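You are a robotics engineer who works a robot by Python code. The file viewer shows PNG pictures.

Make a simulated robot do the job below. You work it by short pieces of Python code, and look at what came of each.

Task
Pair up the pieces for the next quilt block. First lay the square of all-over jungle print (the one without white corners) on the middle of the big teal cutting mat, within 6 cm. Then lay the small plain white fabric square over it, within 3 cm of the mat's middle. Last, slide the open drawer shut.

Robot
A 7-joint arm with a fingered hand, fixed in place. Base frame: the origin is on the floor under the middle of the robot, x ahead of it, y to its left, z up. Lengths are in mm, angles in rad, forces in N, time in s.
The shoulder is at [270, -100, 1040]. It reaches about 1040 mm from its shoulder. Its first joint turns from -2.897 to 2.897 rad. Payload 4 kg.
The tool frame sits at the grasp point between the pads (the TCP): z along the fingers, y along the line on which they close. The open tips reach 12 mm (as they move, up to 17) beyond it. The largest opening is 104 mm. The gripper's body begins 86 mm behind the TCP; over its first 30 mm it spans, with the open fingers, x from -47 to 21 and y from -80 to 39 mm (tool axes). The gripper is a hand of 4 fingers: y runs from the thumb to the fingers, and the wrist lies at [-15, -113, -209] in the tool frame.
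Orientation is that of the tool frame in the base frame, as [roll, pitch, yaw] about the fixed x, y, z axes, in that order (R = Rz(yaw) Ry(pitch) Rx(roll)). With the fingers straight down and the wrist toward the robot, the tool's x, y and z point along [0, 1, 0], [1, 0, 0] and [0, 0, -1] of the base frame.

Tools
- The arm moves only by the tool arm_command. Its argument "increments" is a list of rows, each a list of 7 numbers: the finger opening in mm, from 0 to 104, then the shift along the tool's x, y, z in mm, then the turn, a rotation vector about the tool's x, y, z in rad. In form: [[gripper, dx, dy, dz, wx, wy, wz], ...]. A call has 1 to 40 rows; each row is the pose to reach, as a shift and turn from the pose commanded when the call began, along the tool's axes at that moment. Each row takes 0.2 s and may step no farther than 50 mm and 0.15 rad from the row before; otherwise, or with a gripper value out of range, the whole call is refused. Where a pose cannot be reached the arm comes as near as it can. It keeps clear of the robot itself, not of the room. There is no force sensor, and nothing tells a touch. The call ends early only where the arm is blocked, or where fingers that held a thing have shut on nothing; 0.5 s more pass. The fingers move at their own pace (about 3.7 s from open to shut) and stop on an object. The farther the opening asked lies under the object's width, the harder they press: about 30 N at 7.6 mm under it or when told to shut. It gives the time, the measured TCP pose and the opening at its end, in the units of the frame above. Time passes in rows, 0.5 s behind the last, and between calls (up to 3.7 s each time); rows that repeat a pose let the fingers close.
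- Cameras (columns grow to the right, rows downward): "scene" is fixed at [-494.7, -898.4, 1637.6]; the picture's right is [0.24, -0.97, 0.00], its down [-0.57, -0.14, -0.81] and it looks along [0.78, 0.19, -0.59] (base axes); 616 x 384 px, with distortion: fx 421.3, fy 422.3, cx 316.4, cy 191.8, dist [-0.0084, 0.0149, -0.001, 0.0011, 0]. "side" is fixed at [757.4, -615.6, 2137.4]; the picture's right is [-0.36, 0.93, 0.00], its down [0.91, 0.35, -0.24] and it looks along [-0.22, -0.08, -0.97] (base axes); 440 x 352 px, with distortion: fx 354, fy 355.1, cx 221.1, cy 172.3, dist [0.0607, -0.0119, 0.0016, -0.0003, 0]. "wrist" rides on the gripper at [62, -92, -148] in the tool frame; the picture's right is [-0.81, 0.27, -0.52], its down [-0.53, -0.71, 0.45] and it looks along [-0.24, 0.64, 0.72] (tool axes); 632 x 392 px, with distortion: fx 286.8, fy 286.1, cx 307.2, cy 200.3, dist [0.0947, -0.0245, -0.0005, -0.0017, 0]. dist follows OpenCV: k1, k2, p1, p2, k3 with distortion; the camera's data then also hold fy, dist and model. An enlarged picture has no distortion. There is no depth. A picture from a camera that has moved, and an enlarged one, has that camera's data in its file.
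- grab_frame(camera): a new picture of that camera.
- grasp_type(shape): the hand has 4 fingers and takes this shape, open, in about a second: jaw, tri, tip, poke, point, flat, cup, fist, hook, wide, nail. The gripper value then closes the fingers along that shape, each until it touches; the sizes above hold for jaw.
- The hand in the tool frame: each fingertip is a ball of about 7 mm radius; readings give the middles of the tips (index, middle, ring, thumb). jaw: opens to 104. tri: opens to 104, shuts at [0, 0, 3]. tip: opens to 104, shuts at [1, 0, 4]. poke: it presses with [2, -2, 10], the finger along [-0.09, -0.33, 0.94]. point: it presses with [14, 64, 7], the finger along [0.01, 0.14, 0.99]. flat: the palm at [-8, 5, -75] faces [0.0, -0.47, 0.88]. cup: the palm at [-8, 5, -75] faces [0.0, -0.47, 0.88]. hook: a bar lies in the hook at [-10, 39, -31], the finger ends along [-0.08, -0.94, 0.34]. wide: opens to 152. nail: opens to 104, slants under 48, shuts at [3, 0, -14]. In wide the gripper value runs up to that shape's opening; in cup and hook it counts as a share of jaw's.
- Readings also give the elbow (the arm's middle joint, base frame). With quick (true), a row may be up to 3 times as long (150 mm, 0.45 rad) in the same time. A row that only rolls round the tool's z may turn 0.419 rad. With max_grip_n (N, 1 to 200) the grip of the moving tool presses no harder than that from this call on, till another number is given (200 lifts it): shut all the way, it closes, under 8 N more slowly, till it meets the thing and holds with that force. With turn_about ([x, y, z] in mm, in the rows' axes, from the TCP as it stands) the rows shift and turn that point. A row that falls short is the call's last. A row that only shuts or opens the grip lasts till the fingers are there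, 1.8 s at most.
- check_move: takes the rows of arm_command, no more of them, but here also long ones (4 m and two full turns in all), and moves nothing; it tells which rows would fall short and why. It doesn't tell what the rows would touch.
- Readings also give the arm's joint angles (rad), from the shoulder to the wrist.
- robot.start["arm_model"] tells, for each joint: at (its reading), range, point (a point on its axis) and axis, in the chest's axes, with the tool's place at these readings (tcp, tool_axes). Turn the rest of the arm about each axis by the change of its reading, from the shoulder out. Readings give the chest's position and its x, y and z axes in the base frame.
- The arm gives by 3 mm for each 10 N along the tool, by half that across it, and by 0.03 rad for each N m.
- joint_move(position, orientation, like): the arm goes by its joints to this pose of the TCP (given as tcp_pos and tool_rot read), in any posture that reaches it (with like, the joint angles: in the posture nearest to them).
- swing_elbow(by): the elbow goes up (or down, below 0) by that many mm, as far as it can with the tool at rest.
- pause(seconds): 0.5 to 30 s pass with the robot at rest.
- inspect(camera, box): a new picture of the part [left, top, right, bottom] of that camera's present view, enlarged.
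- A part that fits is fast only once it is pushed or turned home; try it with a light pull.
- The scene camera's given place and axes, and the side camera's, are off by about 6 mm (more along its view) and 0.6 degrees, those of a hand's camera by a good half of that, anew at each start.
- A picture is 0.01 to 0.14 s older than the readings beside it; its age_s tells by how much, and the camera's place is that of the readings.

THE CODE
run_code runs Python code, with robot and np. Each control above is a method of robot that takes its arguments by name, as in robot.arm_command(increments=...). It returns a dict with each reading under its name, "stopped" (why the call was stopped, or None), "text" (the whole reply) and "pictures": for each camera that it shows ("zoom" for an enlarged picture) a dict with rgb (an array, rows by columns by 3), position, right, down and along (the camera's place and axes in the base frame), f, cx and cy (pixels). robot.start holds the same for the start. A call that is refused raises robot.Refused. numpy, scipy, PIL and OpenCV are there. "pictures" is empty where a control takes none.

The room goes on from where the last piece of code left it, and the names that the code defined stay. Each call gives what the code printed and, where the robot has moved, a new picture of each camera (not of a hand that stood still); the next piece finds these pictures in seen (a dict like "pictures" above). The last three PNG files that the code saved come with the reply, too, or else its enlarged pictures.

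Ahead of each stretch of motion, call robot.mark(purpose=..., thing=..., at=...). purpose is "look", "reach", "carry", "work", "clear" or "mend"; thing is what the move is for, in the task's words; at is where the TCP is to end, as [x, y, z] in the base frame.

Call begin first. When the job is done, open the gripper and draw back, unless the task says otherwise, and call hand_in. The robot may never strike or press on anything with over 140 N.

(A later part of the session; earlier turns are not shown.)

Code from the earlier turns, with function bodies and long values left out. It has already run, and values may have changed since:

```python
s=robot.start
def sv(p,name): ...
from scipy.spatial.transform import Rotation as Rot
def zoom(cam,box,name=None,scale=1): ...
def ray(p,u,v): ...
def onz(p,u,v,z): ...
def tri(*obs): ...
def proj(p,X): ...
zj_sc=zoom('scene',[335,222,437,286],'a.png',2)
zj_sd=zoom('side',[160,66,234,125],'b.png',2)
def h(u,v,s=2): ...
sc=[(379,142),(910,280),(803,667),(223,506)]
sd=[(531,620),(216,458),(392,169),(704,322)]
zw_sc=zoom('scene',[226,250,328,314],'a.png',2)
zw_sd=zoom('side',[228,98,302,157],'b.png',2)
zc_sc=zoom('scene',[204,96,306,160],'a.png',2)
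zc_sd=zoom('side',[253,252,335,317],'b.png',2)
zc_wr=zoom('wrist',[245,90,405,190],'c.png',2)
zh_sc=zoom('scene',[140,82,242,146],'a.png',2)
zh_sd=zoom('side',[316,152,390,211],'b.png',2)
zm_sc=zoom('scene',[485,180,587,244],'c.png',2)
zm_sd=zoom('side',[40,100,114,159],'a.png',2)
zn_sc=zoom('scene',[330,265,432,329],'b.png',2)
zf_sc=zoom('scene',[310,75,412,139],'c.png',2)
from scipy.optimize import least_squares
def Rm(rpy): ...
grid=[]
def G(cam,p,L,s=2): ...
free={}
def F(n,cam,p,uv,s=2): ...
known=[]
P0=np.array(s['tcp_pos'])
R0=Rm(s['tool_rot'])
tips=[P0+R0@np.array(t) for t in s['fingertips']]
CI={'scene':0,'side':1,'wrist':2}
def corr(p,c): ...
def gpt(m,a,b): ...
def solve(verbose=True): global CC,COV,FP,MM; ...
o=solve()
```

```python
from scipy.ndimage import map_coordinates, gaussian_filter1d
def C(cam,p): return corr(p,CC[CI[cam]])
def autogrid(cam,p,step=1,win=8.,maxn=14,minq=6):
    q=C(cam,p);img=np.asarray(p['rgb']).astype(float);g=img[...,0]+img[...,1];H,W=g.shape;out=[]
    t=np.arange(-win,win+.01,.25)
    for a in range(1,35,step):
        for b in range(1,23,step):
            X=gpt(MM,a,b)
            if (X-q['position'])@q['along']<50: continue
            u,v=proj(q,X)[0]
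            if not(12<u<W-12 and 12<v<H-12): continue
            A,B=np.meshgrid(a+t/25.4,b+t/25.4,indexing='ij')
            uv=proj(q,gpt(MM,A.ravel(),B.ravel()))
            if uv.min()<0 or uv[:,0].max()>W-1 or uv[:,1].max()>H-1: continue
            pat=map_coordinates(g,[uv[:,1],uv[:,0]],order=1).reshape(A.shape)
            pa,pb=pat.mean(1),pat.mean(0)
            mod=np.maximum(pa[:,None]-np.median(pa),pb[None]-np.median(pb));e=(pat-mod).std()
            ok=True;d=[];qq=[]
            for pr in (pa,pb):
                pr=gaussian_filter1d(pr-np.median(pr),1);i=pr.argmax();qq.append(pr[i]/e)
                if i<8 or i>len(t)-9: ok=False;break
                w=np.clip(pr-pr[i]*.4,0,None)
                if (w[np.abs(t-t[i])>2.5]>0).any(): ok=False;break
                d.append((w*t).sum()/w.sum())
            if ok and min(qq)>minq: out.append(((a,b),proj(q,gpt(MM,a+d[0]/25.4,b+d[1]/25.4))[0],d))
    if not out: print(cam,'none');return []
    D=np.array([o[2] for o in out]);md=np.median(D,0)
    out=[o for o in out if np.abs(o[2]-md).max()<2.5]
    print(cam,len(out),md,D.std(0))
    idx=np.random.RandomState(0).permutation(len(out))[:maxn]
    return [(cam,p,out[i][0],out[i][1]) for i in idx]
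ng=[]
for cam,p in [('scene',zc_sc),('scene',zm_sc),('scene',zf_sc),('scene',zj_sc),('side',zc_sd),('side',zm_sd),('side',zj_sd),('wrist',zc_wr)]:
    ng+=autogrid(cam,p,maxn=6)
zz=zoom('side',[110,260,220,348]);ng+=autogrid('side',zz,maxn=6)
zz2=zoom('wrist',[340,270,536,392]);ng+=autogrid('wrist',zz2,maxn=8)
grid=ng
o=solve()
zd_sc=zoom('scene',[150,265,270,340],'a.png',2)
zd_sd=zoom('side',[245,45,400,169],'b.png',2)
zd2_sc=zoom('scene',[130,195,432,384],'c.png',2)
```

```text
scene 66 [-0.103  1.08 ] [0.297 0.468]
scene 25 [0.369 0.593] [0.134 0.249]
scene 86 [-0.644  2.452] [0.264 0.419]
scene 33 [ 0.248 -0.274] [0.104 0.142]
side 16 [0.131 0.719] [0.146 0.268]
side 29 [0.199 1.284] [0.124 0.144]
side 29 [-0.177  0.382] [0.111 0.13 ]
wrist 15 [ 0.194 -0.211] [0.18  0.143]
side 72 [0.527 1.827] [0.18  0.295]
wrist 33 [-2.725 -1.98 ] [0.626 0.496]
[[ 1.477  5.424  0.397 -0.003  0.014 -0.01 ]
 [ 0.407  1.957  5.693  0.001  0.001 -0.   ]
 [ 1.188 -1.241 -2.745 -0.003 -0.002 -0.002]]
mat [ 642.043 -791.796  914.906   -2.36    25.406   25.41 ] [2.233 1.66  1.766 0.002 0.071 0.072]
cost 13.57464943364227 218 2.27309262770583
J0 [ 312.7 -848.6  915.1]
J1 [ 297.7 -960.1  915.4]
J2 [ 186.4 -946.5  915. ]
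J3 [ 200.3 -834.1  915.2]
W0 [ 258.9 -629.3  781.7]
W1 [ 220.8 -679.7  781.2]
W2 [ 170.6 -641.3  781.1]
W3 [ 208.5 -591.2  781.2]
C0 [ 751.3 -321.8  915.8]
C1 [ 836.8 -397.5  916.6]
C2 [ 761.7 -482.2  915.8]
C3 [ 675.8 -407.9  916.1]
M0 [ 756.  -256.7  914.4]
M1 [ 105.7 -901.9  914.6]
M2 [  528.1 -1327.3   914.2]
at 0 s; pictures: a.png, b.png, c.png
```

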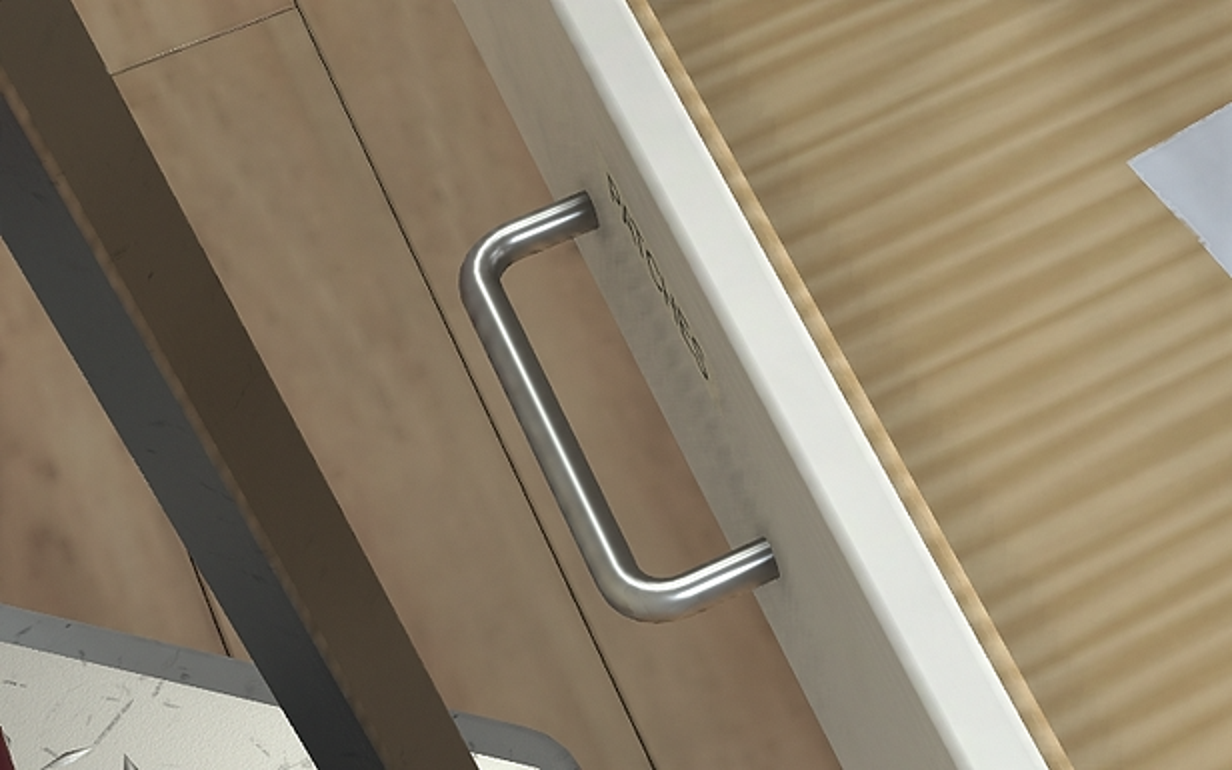

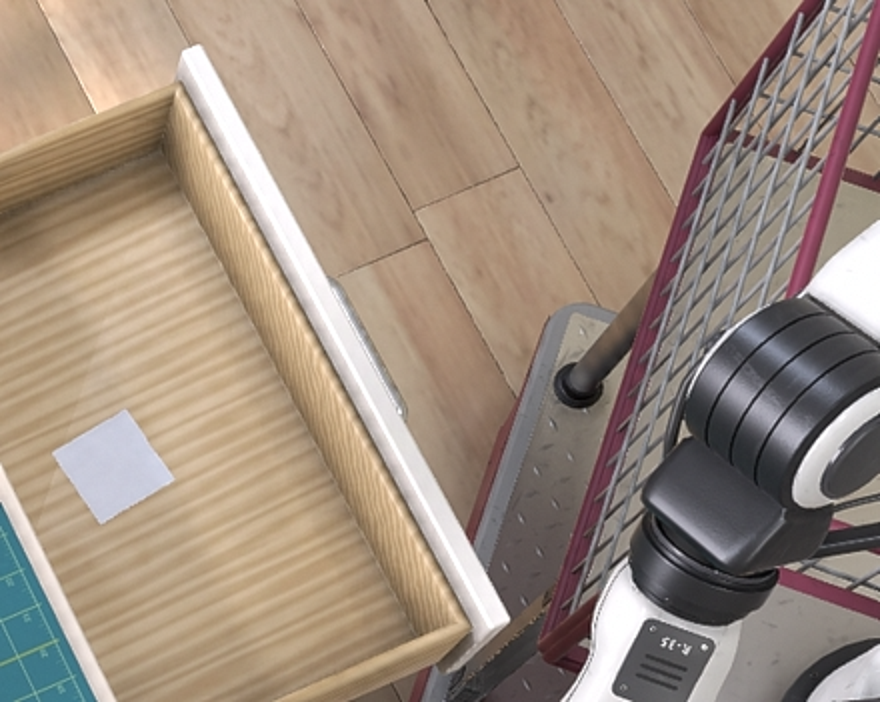

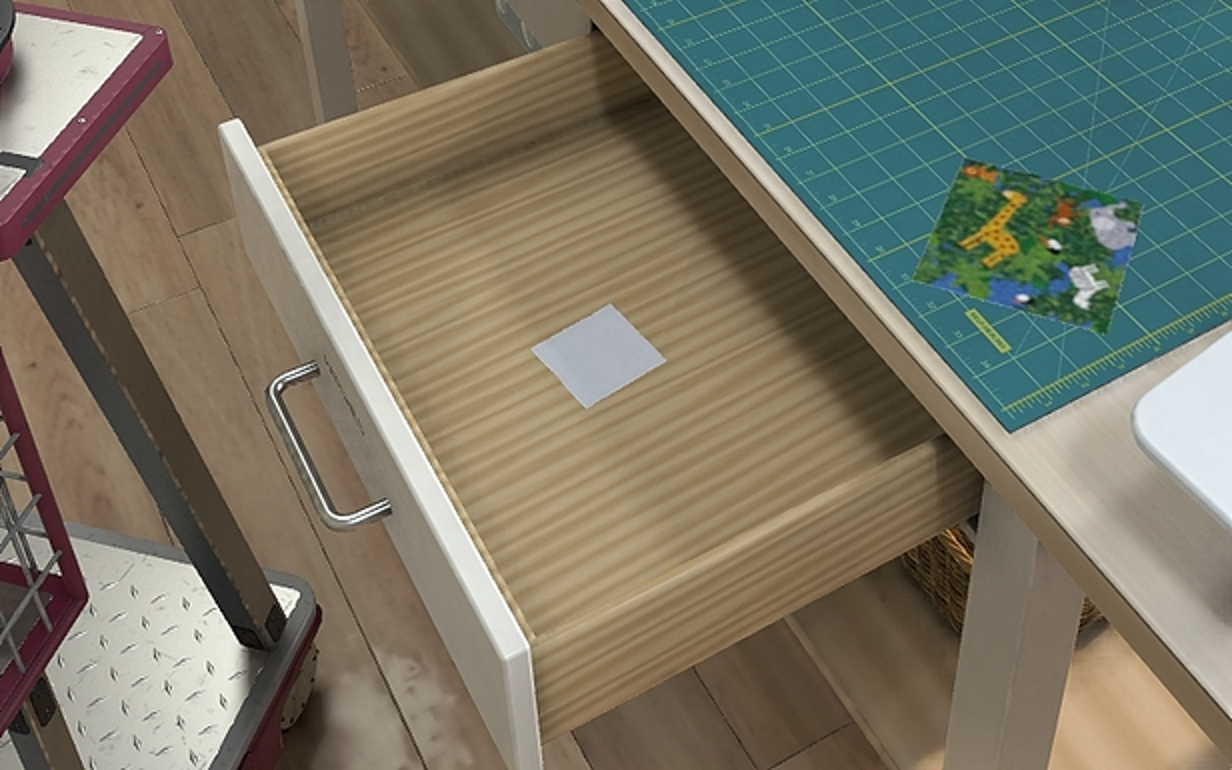

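```python
ea=np.array([np.cos(MM[3]),np.sin(MM[3]),0]);eb=np.array([-ea[1],ea[0],0]);ez=np.array([0,0,1.]);MC=MM[:3].copy()
def mf(X):
    X=np.asarray(X,float);return np.stack([(X-MC)@ea,(X-MC)@eb,X[...,2]],-1).round(1)
def wf(a,b,z): return np.array([MC[0],MC[1],0])+a*ea+b*eb+z*ez
A=C('scene',zd2_sc);B=C('side',zd_sd)
for n,a,b in [('front outer L',(218,125),(509,621)),('front inner L',(238,118),(491,630)),('front outer R',(503,661),(200,45)),('front inner R',(531,648),(183,52)),('box L',(260,149),(470,630)),('box R',(535,647),(178,81))]:
    X,e=tri((A,*h(*a)),(B,*h(*b)));print(n,X,e,mf(X))
for n in FP: print(n,mf(FP[n]))
def onplane(p,u,v,X0,n):
    o,d=ray(p,u,v);return o+d*((X0-o)@n)/(d@n)
print('table edge',mf(onz(C('side',zj_sd),*h(742,180),910)),mf(onz(C('side',zc_sd),*h(720,330),910)))
print('drawer sides',mf(onz(A,*h(600,32),865)),mf(onz(A,*h(260,149),865)),mf(onz(A,*h(945,443),865)),mf(onz(A,*h(535,647),865)))
am=s['arm_model'];CH=np.array(s['chest position']);CA=np.array(s['chest axes']).T
def fk(q,allp=False):
    R=np.eye(3);t=np.zeros(3);pts=[]
    for i in range(7):
        p=np.array(am['point'][i]);ax=np.array(am['axis'][i]);ax=ax/np.linalg.norm(ax)
        pts.append(CH+CA@(R@p+t))
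        Ri=Rot.from_rotvec(ax*(q[i]-am['at'][i])).as_matrix()
        t=R@(p-Ri@p)+t;R=R@Ri
    P=CH+CA@(R@np.array(am['tcp'])+t);Rt=CA@R@np.array(am['tool_axes']).T
    return (P,Rt,np.array(pts)) if allp else (P,Rt)
print(fk(s['joint angles'],True))
z=zoom('scene',[0,20,260,182],'a.png',2)
z=zoom('side',[280,60,440,260],'b.png',2)
z=zoom('scene',[390,230,616,384],'c.png',2)
```

```text
front outer L [ 262.3 -359.3  877.5] [0.6, 0.6] [ -35.3 -574.5  877.5]
front inner L [ 272.2 -368.5  877.3] [0.5, 0.5] [ -35.8 -561.   877.3]
front outer R [ -61.6 -680.   877.2] [0.2, 0.2] [ 420.5 -575.1  877.2]
front inner R [ -51.9 -690.   877.3] [0.6, 0.6] [ 420.7 -561.2  877.3]
box L [ 269.6 -379.3  854.9] [1.9, 1.9] [ -26.4 -555.1  854.9]
box R [ -40.5 -687.   859.6] [0.5, 0.5] [ 410.5 -555.3  859.6]
J0 [ 273.7 -191.8  915.1]
J1 [ 362.9 -123.2  915.4]
J2 [ 432.3 -211.2  915. ]
J3 [ 343.3 -281.2  915.2]
W0 [ 157.4 -385.3  781.7]
W1 [ 219.9 -376.4  781.2]
W2 [ 228.5 -439.   781.1]
W3 [ 166.3 -447.8  781.2]
C0 [-408.7 -256.5  915.8]
C1 [-416.  -142.5  916.6]
C2 [-303.  -135.4  915.8]
C3 [-294.4 -248.6  916.1]
M0 [-457.9 -299.4  914.4]
M1 [ 458.2 -299.8  914.6]
M2 [458.2 299.7 914.2]
table edge [ 385.9 -312.8  910. ] [-404.4 -312.2  910. ]
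drawer sides [ -13.1 -302.8  865. ] [ -13.1 -555.8  865. ] [ 416.  -306.3  865. ] [ 414. -556.  865.]
(array([ 404.726, -344.353, 1105.228]), array([[ 0.001,  1.   , -0.001],
       [ 1.   , -0.001,  0.   ],
       [ 0.   , -0.001, -1.   ]]), array([[ 269.037, -100.514,  896.172],
       [ 269.081, -100.501, 1040.173],
       [ 178.237, -103.653, 1129.127],
       [ -15.274, -141.845, 1354.595],
       [  78.333, -226.875, 1363.745],
       [ 291.524, -359.303, 1314.574],
       [ 333.592, -359.308, 1258.573]]))
at 0 s; pictures: a.png, b.png, c.png
```

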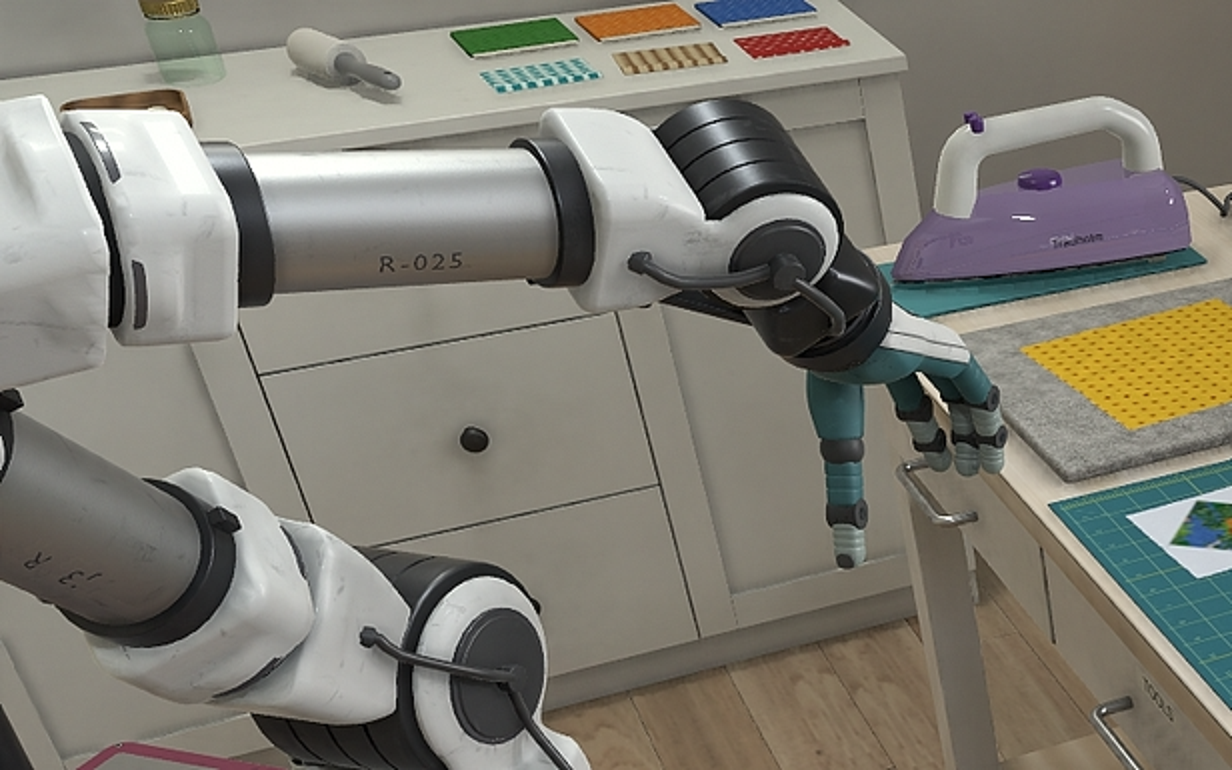

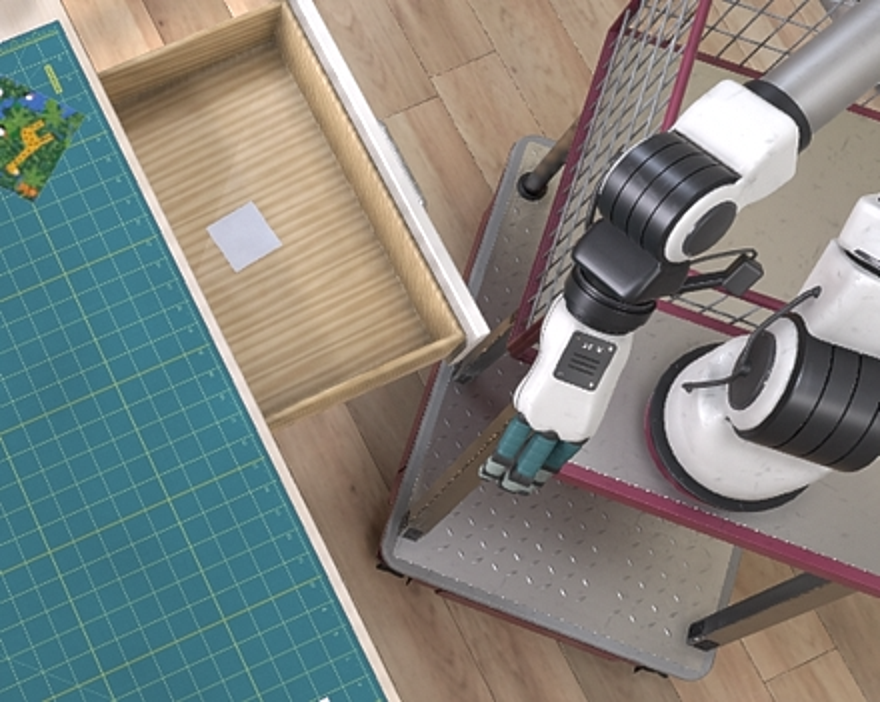

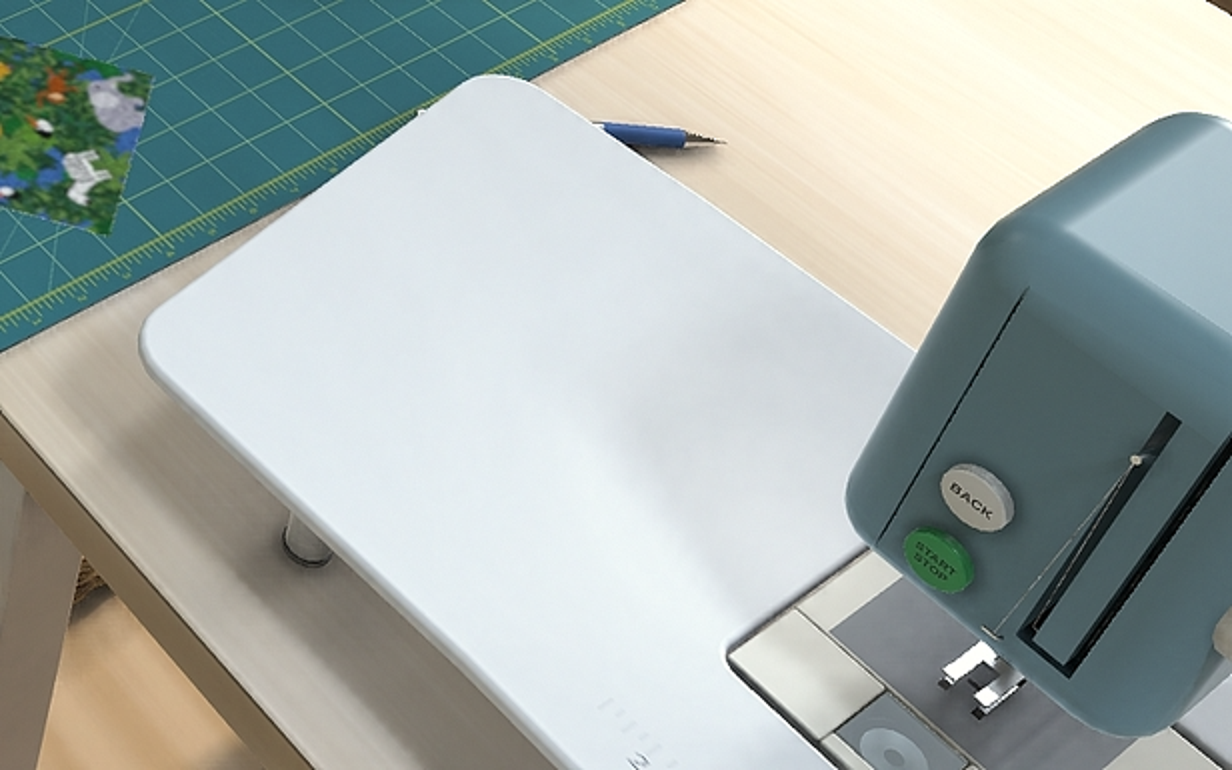

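```python
from scipy.spatial.transform import Slerp
from scipy.interpolate import PchipInterpolator, CubicSpline
cmdP=P0.copy();cmdR=R0.copy();cmdG=104.
def Rdown(y):
    y=np.array([y[0],y[1],0.]);y/=np.linalg.norm(y);z=np.array([0,0,-1.]);return np.stack([np.cross(y,z),y,z],1)
def rows_of(poses):
    return [[float(g)]+[float(v) for v in cmdR.T@(np.array(P)-cmdP)]+[float(v) for v in Rot.from_matrix(cmdR.T@R).as_rotvec()] for P,R,g in poses]
def bez(ctrl,t):
    c=np.array(ctrl,float)
    while len(c)>1: c=c[:-1]*(1-t)+c[1:]*t
    return c[0]
def ease(n,k=3):
    v=np.array([min(1,(i+1)/(k+.5),(n-i)/(k+.5)) for i in range(n)]);return np.cumsum(v)/v.sum()
def path(ctrl,R1,g1,vmax=45,wmax=.14,P=None,R=None,g=None,rwin=(0,1),k=3,nmin=2):
    P=cmdP if P is None else P;R=cmdR if R is None else R;g=cmdG if g is None else g
    T=np.linspace(0,1,400);pts=np.array([bez([P]+list(ctrl),t) for t in T]);L=np.r_[0,np.cumsum(np.linalg.norm(np.diff(pts,axis=0),axis=1))]
    rv=Rot.from_matrix(R.T@R1).as_rotvec()
    for n in range(nmin,80):
        e=ease(n,k);f=np.clip((e-rwin[0])/(rwin[1]-rwin[0]),0,1)
        if np.diff(np.r_[0,e]).max()*L[-1]<=vmax and np.diff(np.r_[0,f]).max()*np.linalg.norm(rv)<=wmax: break
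    return [(bez([P]+list(ctrl),np.interp(x*L[-1],L,T)),R@Rot.from_rotvec(rv*y).as_matrix(),g+(g1-g)*x) for x,y in zip(e,f)]
LOG=[]
def show(r):
    global last
    last=r;LOG.append((cmdP.copy(),cmdR.copy(),cmdG,r))
    P=np.array(r['tcp_pos']);R=Rm(r['tool_rot'])
    print(r['text']);print('stopped',r['stopped'],'cmd',cmdP.round(1),'err',(P-cmdP).round(1),'rot err',Rot.from_matrix(cmdR.T@R).as_rotvec())
    print('tips world',[(P+R@np.array(t)).round(1).tolist() for t in r['fingertips']])
def go(poses,**kw):
    global cmdP,cmdR,cmdG
    r=robot.arm_command(increments=rows_of(poses),**kw)
    cmdP,cmdR,cmdG=np.array(poses[-1][0],float),poses[-1][1],poses[-1][2]
    show(r);return r
def chk(poses): 
    r=robot.check_move(increments=rows_of(poses));print(len(poses),r['text']);return r
Jc=np.mean([FP['J%d'%i] for i in range(4)],0);Jy=(FP['J1']-FP['J0'])+(FP['J2']-FP['J3']);RJ=Rdown(Jy)
print(Jc,RJ)
hov=Jc+[0,0,70]
p1=path([[300,-700,1104],hov+[0,10,70],hov],RJ,36)
chk(p1)
```

```text
[ 249.284 -897.338  915.182] [[ 0.992 -0.128  0.   ]
 [-0.128 -0.992  0.   ]
 [ 0.     0.    -1.   ]]
17 every row is in reach
fingertips at the last pose, as now bent (base frame): [[247.0, -954.0, 984.0], [230.0, -953.0, 983.0], [213.0, -951.0, 987.0], [256.0, -837.0, 985.0]]
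at 0 s; pictures: scene, wrist, side
```

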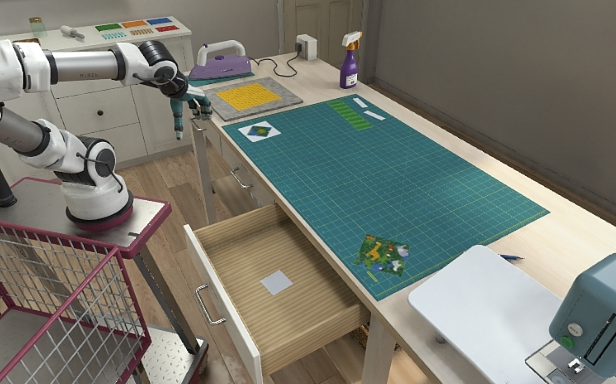

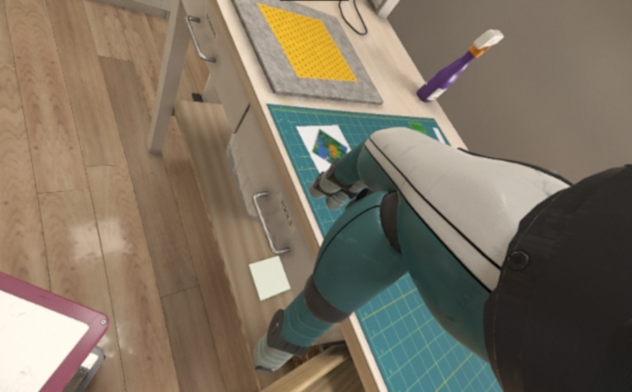

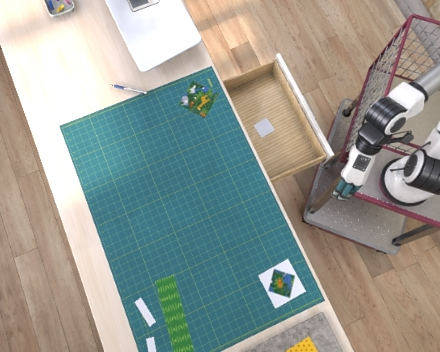

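```python
hov=Jc+[0,0,45]
robot.mark(purpose='reach',thing='square of all-over jungle print',at=[float(v) for v in Jc+[0,0,12]])
r=robot.grasp_type(shape='tip');show(r)
p1=path([[300,-700,1104],hov+[0,10,80],hov],RJ,36)
r=go(p1)
u,v=proj(C('scene',s['pictures']['scene']),hov)[0]
zh2=zoom('scene',[u-51,v-36,u+51,v+28],'a.png',2)
```

```text
time_s: 0.9
tcp_pos: [406.5, -345.4, 1104.1]
tool_rot: [-3.14, -0.001, 1.569]
finger_gap: 103.4
shape: tip
fingertips: [[0.0, 57.6, 3.0], [-8.8, -3.4, -43.5], [-24.9, -6.5, -49.1], [-0.5, -59.1, 1.8]]
joint angles: [-0.033, -0.798, -0.899, 2.37, -0.175, 0.859, -0.754]
elbow: [-15.8, -141.8, 1354.7]
chest position: [270.1, -1.7, 1039.2]
chest axes: [[1.0, 0.0, -0.001], [0.0, 1.0, 0.0013], [0.001, -0.0013, 1.0]]
stopped None cmd [ 406.9 -345.7 1103.9] err [-0.4  0.3  0.2] rot err [0.002 0.    0.001]
tips world [[464.1, -345.5, 1101.0], [403.2, -354.2, 1147.6], [400.0, -370.3, 1153.2], [347.4, -345.8, 1102.4]]
time_s: 5.5
tcp_pos: [249.7, -894.3, 962.8]
tool_rot: [3.14, 0.003, -0.126]
finger_gap: 33.8
shape: tip
fingertips: [[-0.6, 25.0, 3.4], [-8.9, -4.1, -46.9], [-25.3, -7.6, -55.5], [-0.3, -26.0, 4.4]]
joint angles: [-1.115, -0.913, -2.344, 1.278, -1.126, 0.675, 0.785]
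elbow: [140.4, -431.9, 1279.6]
joints allow a turn about the tool's z of: [1.396, -1.396]
chest position: [271.4, -3.0, 1040.0]
chest axes: [[1.0, 0.0, -0.0011], [0.0, 1.0, 0.0026], [0.0011, -0.0026, 1.0]]
stopped None cmd [ 249.3 -897.3  960.2] err [0.4 3.  2.6] rot err [-0.002 -0.003 -0.002]
tips world [[246.0, -919.0, 959.4], [241.5, -889.1, 1009.7], [225.7, -883.5, 1018.4], [252.7, -868.5, 958.4]]
at 6 s; pictures: scene, wrist, side, a.png
```

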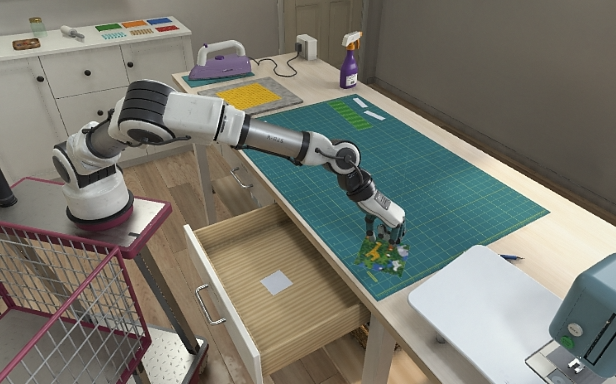

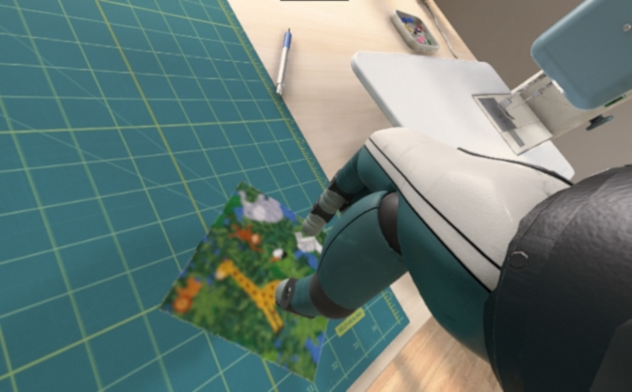

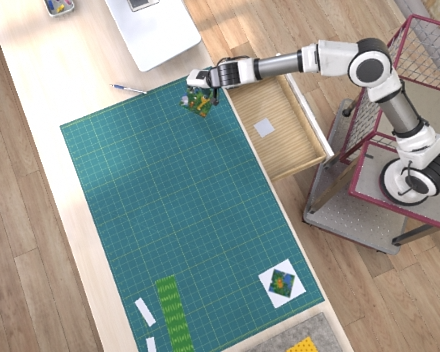

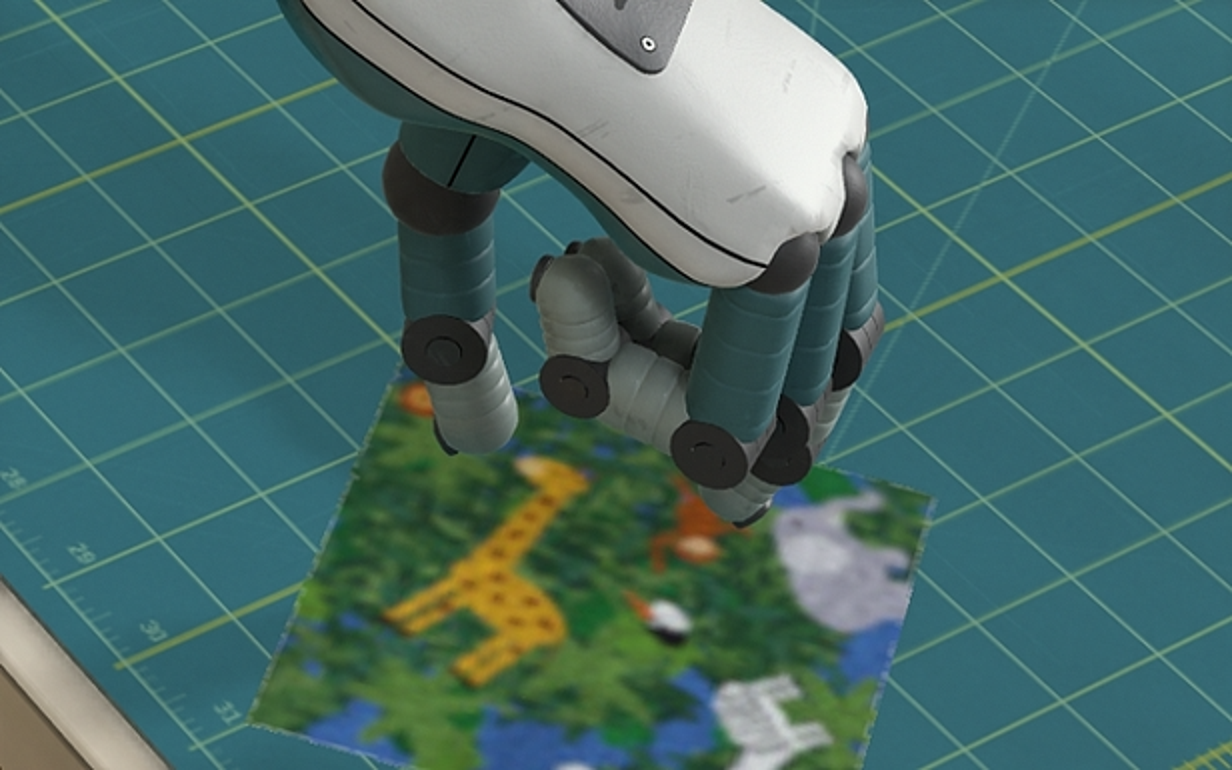

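```python
w1=seen['wrist']
zw1=zoom('wrist',[0,150,390,392],'a.png',2)
zw1b=zoom('wrist',[0,0,316,196])
grid+=autogrid('wrist',zw1,maxn=12,win=10)+autogrid('wrist',zw1b,maxn=12,win=10)
P=np.array(last['tcp_pos']);R=Rm(last['tool_rot']);tp=[P+R@np.array(t) for t in last['fingertips']]
print(proj(C('scene',zh2),tp)*2, proj(C('wrist',zw1),tp)*2)
o=solve()
print(proj(C('scene',zh2),tp)*2, proj(C('wrist',zw1),tp)*2)
```

```text
wrist 19 [1.555 0.531] [0.386 0.292]
wrist 48 [ 1.435 -0.093] [0.296 0.376]
[[736.136 473.425]
 [606.936 264.899]
 [572.681 278.991]
 [479.048 410.008]] [[ 988.061  250.98 ]
 [1152.154  296.977]
 [1268.299  349.328]
 [ 908.638  472.714]]
[[ 2.257  6.411 -3.029 -0.003  0.014 -0.01 ]
 [-0.451  1.737  3.159  0.001  0.001  0.   ]
 [ 2.128 -0.834 -3.651 -0.003 -0.004 -0.001]]
mat [ 642.159 -793.111  913.995   -2.36    25.48    25.477] [1.293 1.144 1.457 0.002 0.055 0.058]
cost 16.54200277810359 266 2.2781801355514175
J0 [ 311.9 -850.   914.2]
J1 [ 296.8 -961.8  914.6]
J2 [ 185.2 -948.2  914.1]
J3 [ 199.1 -835.5  914.3]
W0 [ 258.  -630.1  780.4]
W1 [ 219.7 -680.6  779.9]
W2 [ 169.4 -642.1  779.8]
W3 [ 207.5 -591.8  779.9]
C0 [ 751.9 -321.8  915. ]
C1 [ 837.6 -397.7  915.7]
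C2 [ 762.2 -482.7  914.9]
C3 [ 676.1 -408.2  915.2]
M0 [ 756.6 -256.5  913.7]
M1 [ 104.2 -903.5  913.8]
M2 [  527.8 -1330.1   913.3]
[[728.675 465.541]
 [599.668 257.583]
 [565.414 271.513]
 [472.566 402.521]] [[ 985.768  248.689]
 [1147.38   293.53 ]
 [1262.744  345.445]
 [ 906.078  468.818]]
at 6 s; pictures: a.png
```

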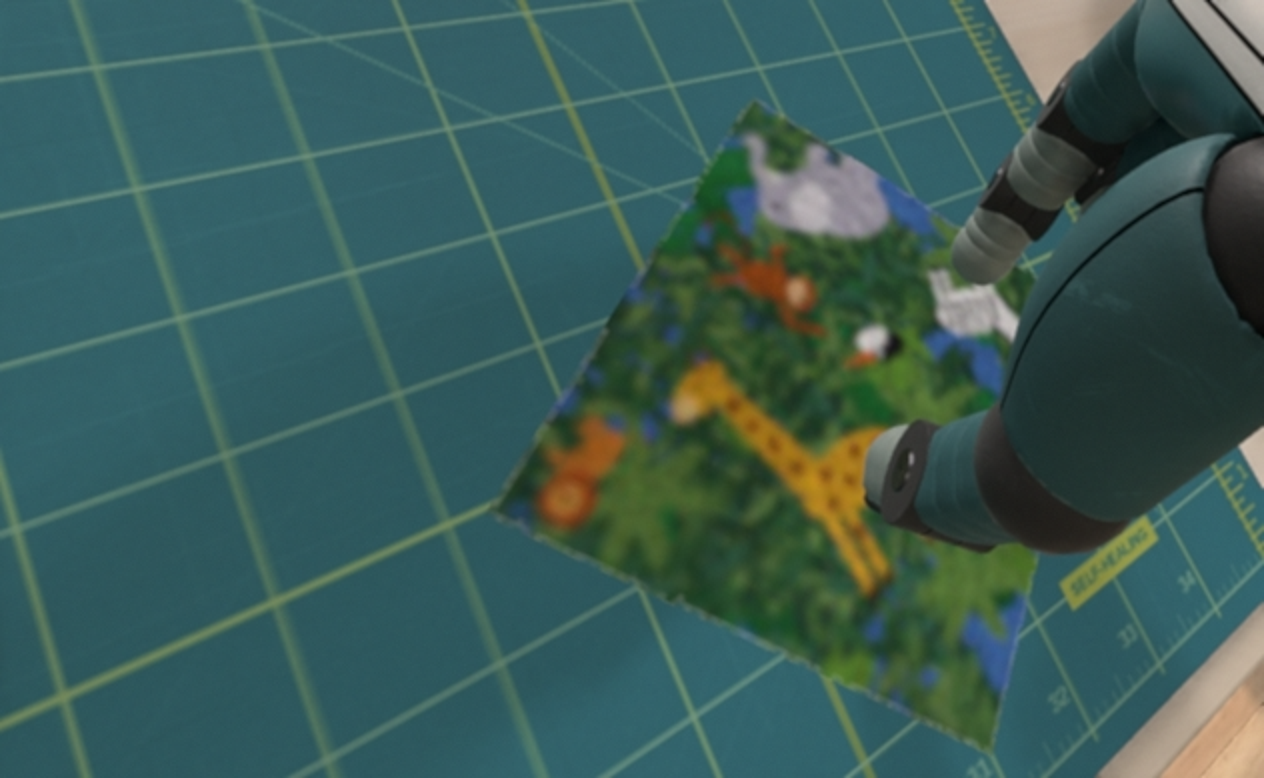

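```python
known+=[('scene',zh2,tp[3],h(479,414),4),('scene',zh2,tp[0],h(737,486),6),('wrist',zw1,tp[0],h(982,253),2)]
o=solve(False);print(MM,CC)
Jc=np.mean([FP['J%d'%i] for i in range(4)],0);print(Jc)
tgt=np.array([248.7,-901.3,922.7])
st=cmdP.copy()
r=go([(st+(tgt-st)*f,RJ,36) for f in (.25,.55,.78,.92,1)])
u,v=proj(C('scene',s['pictures']['scene']),tgt)[0]
z=zoom('scene',[u-51,v-36,u+51,v+28],'a.png',2)
z=zoom('wrist',[190,170,400,350],'b.png',2)
```

```text
[ 641.759 -792.456  915.739   -2.359   25.454   25.45 ] [[ 2.435  5.195 -2.867 -0.003  0.013 -0.01 ]
 [ 0.137  1.428  2.795  0.001  0.001 -0.001]
 [ 2.921 -1.189 -4.965 -0.002 -0.004 -0.002]]
[ 248.339 -898.384  916.044]
time_s: 7.0
tcp_pos: [248.6, -900.3, 928.5]
tool_rot: [3.14, 0.001, -0.126]
finger_gap: 37.3
shape: tip
fingertips: [[-0.6, 25.0, 3.4], [-8.9, -4.1, -46.9], [-25.3, -7.6, -55.5], [-0.1, -26.1, 2.9]]
joint angles: [-1.07, -1.014, -2.229, 1.279, -1.312, 0.714, 0.871]
elbow: [117.8, -442.8, 1242.2]
joints allow a turn about the tool's z of: [1.396, -1.396]
chest position: [271.4, -2.6, 1040.1]
chest axes: [[1.0, 0.0001, -0.001], [0.0, 1.0, 0.0022], [0.001, -0.0022, 1.0]]
stopped None cmd [ 248.7 -901.3  922.7] err [-0.1  1.   5.8] rot err [-0.002 -0.001 -0.002]
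tips world [[244.9, -925.0, 925.1], [240.3, -895.0, 975.4], [224.5, -889.5, 984.0], [251.8, -874.4, 925.6]]
at 7 s; pictures: scene, wrist, side, a.png, b.png
```

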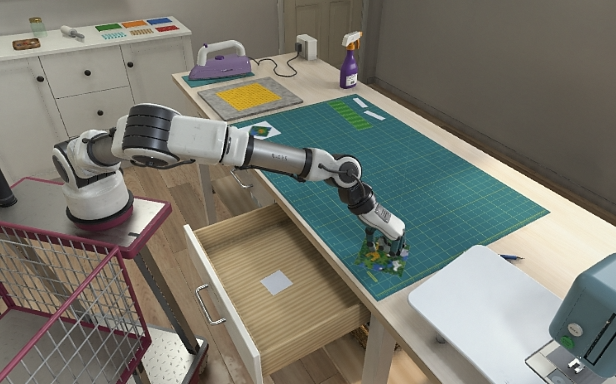

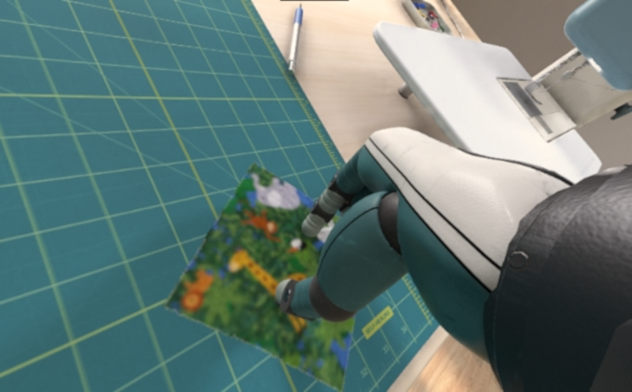

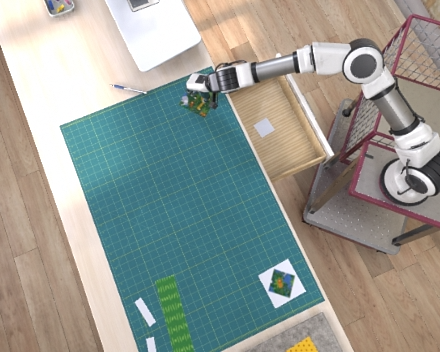

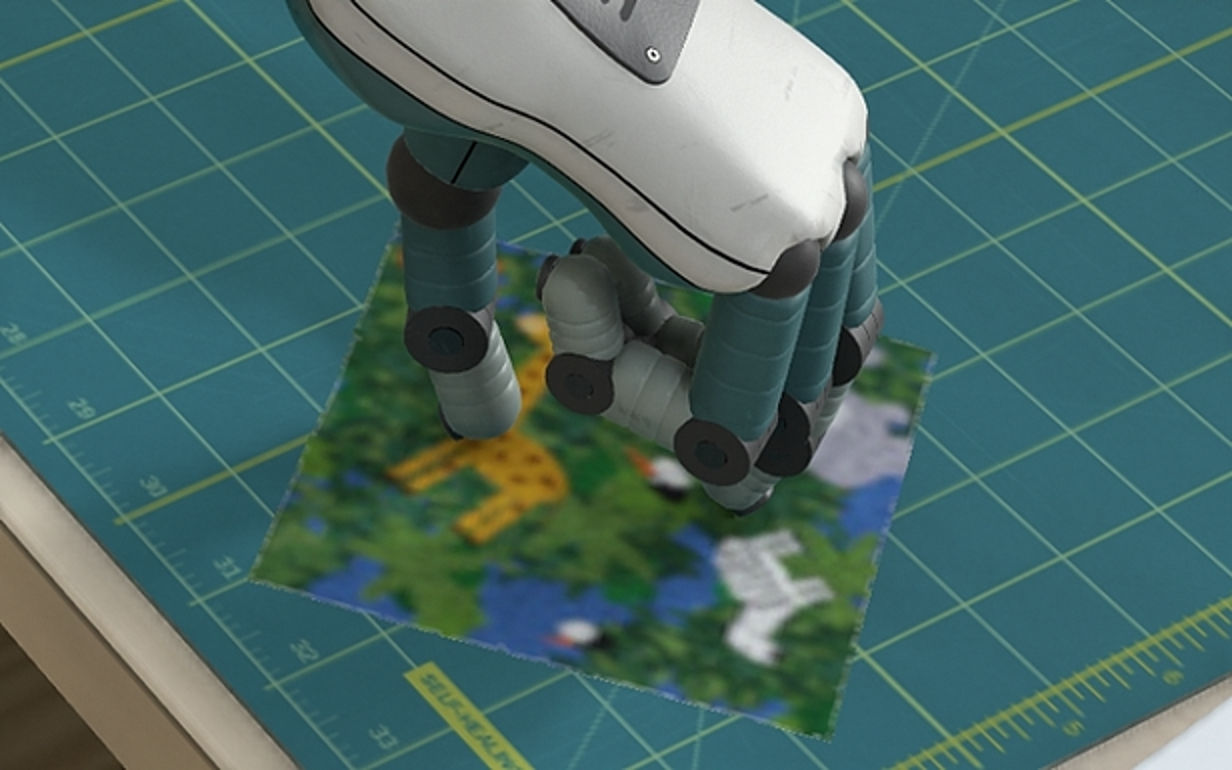

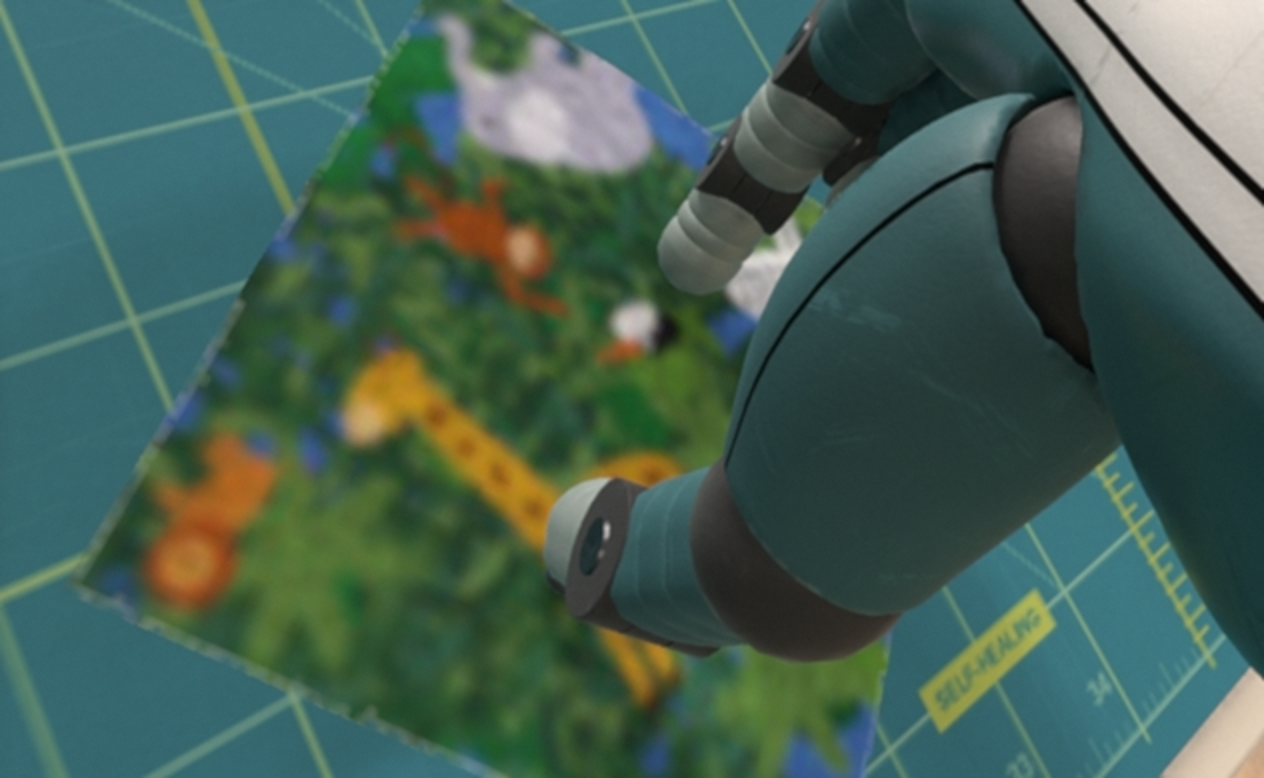

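```python
TILT=Rot.from_rotvec([.055,0,0]).as_matrix()
RJt=RJ@TILT
r=go([(tgt,RJt,36),(tgt,RJt,0)])
z=zoom('scene',[u-51,v-36,u+51,v+28],'a.png',2)
z=zoom('wrist',[190,170,400,350],'b.png',2)
```

```text
time_s: 10.4
tcp_pos: [249.3, -902.0, 929.5]
tool_rot: [-3.096, -0.003, -0.126]
finger_gap: 0.0
shape: tip
fingertips: [[0.7, 10.9, 4.7], [-9.2, -4.1, -48.2], [-24.2, -7.2, -56.0], [-1.3, -2.3, 3.5]]
joint angles: [-1.079, -1.04, -2.199, 1.22, -1.255, 0.78, 0.791]
elbow: [124.5, -448.6, 1233.2]
joints allow a turn about the tool's z of: [1.396, -1.222]
chest position: [271.4, -2.7, 1040.1]
chest axes: [[1.0, 0.0, -0.0011], [0.0, 1.0, 0.0022], [0.0011, -0.0022, 1.0]]
stopped None cmd [ 248.7 -901.3  922.7] err [ 0.6 -0.7  6.8] rot err [-0.009  0.003 -0.002]
tips world [[248.7, -912.7, 924.3], [240.3, -898.9, 977.8], [225.7, -894.3, 985.7], [248.3, -899.4, 926.1]]
at 12 s; pictures: scene, wrist, side, a.png, b.png
```

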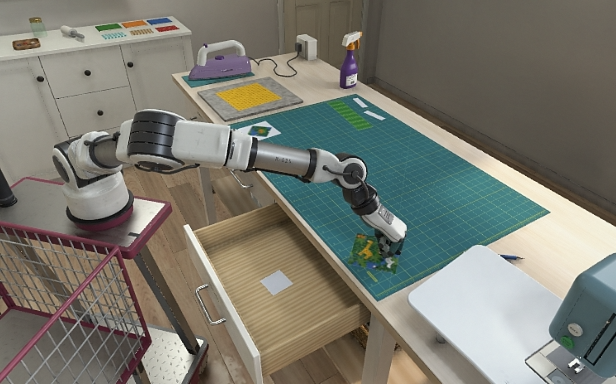

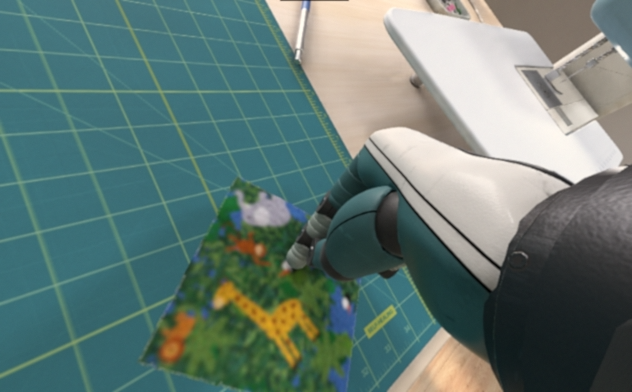

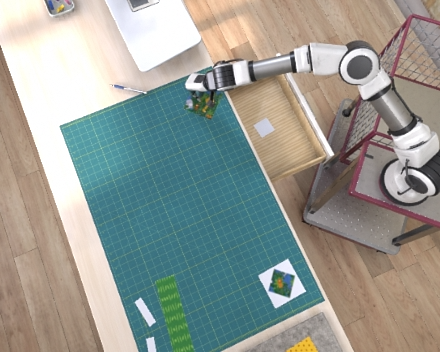

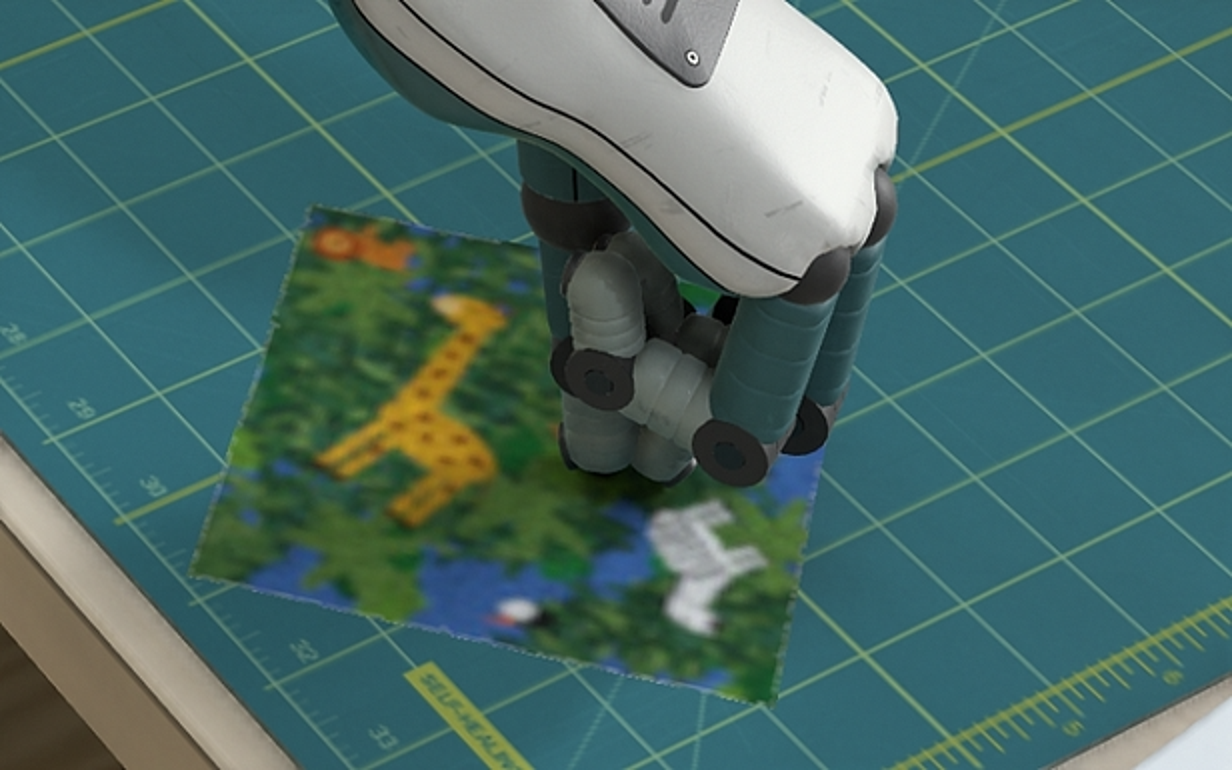

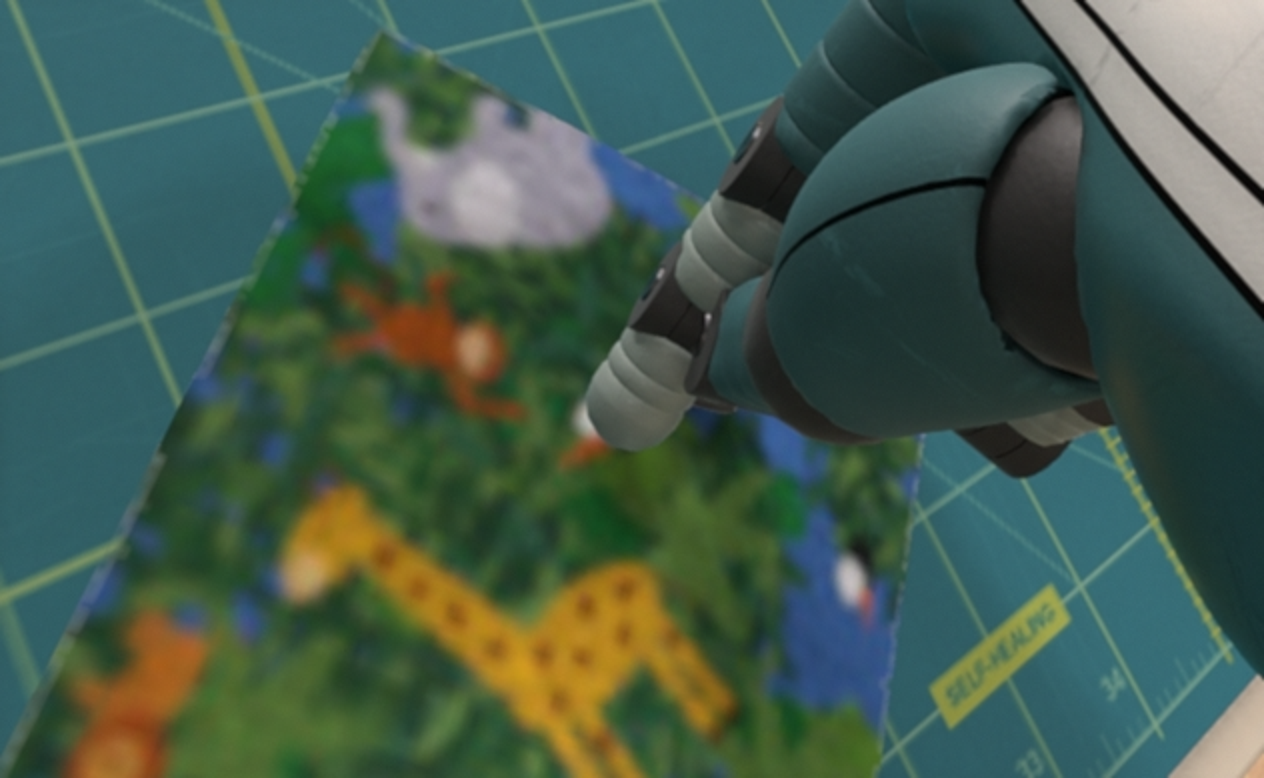

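```python
za=zoom('scene',[u-51,v-36,u+51,v+28])
for q in [(314,206),(191,575),(774,708)]: print(onz(C('scene',za),*h(*q),916))
for i in range(4): print(FP['J%d'%i])
zb=zoom('side',[165,70,239,129],'a.png',2)
zc=zoom('wrist',[250,225,355,290],'b.png',2)
zd=zoom('wrist',[100,160,420,392],'c.png',2)
```

```text
[ 309.559 -830.97   916.   ]
[ 197.401 -824.311  916.   ]
[ 190.839 -937.498  916.   ]
[ 311.844 -849.524  915.973]
[ 296.916 -961.232  916.298]
[ 185.374 -947.685  915.865]
[ 199.22  -835.097  916.042]
at 12 s; pictures: a.png, b.png, c.png
```

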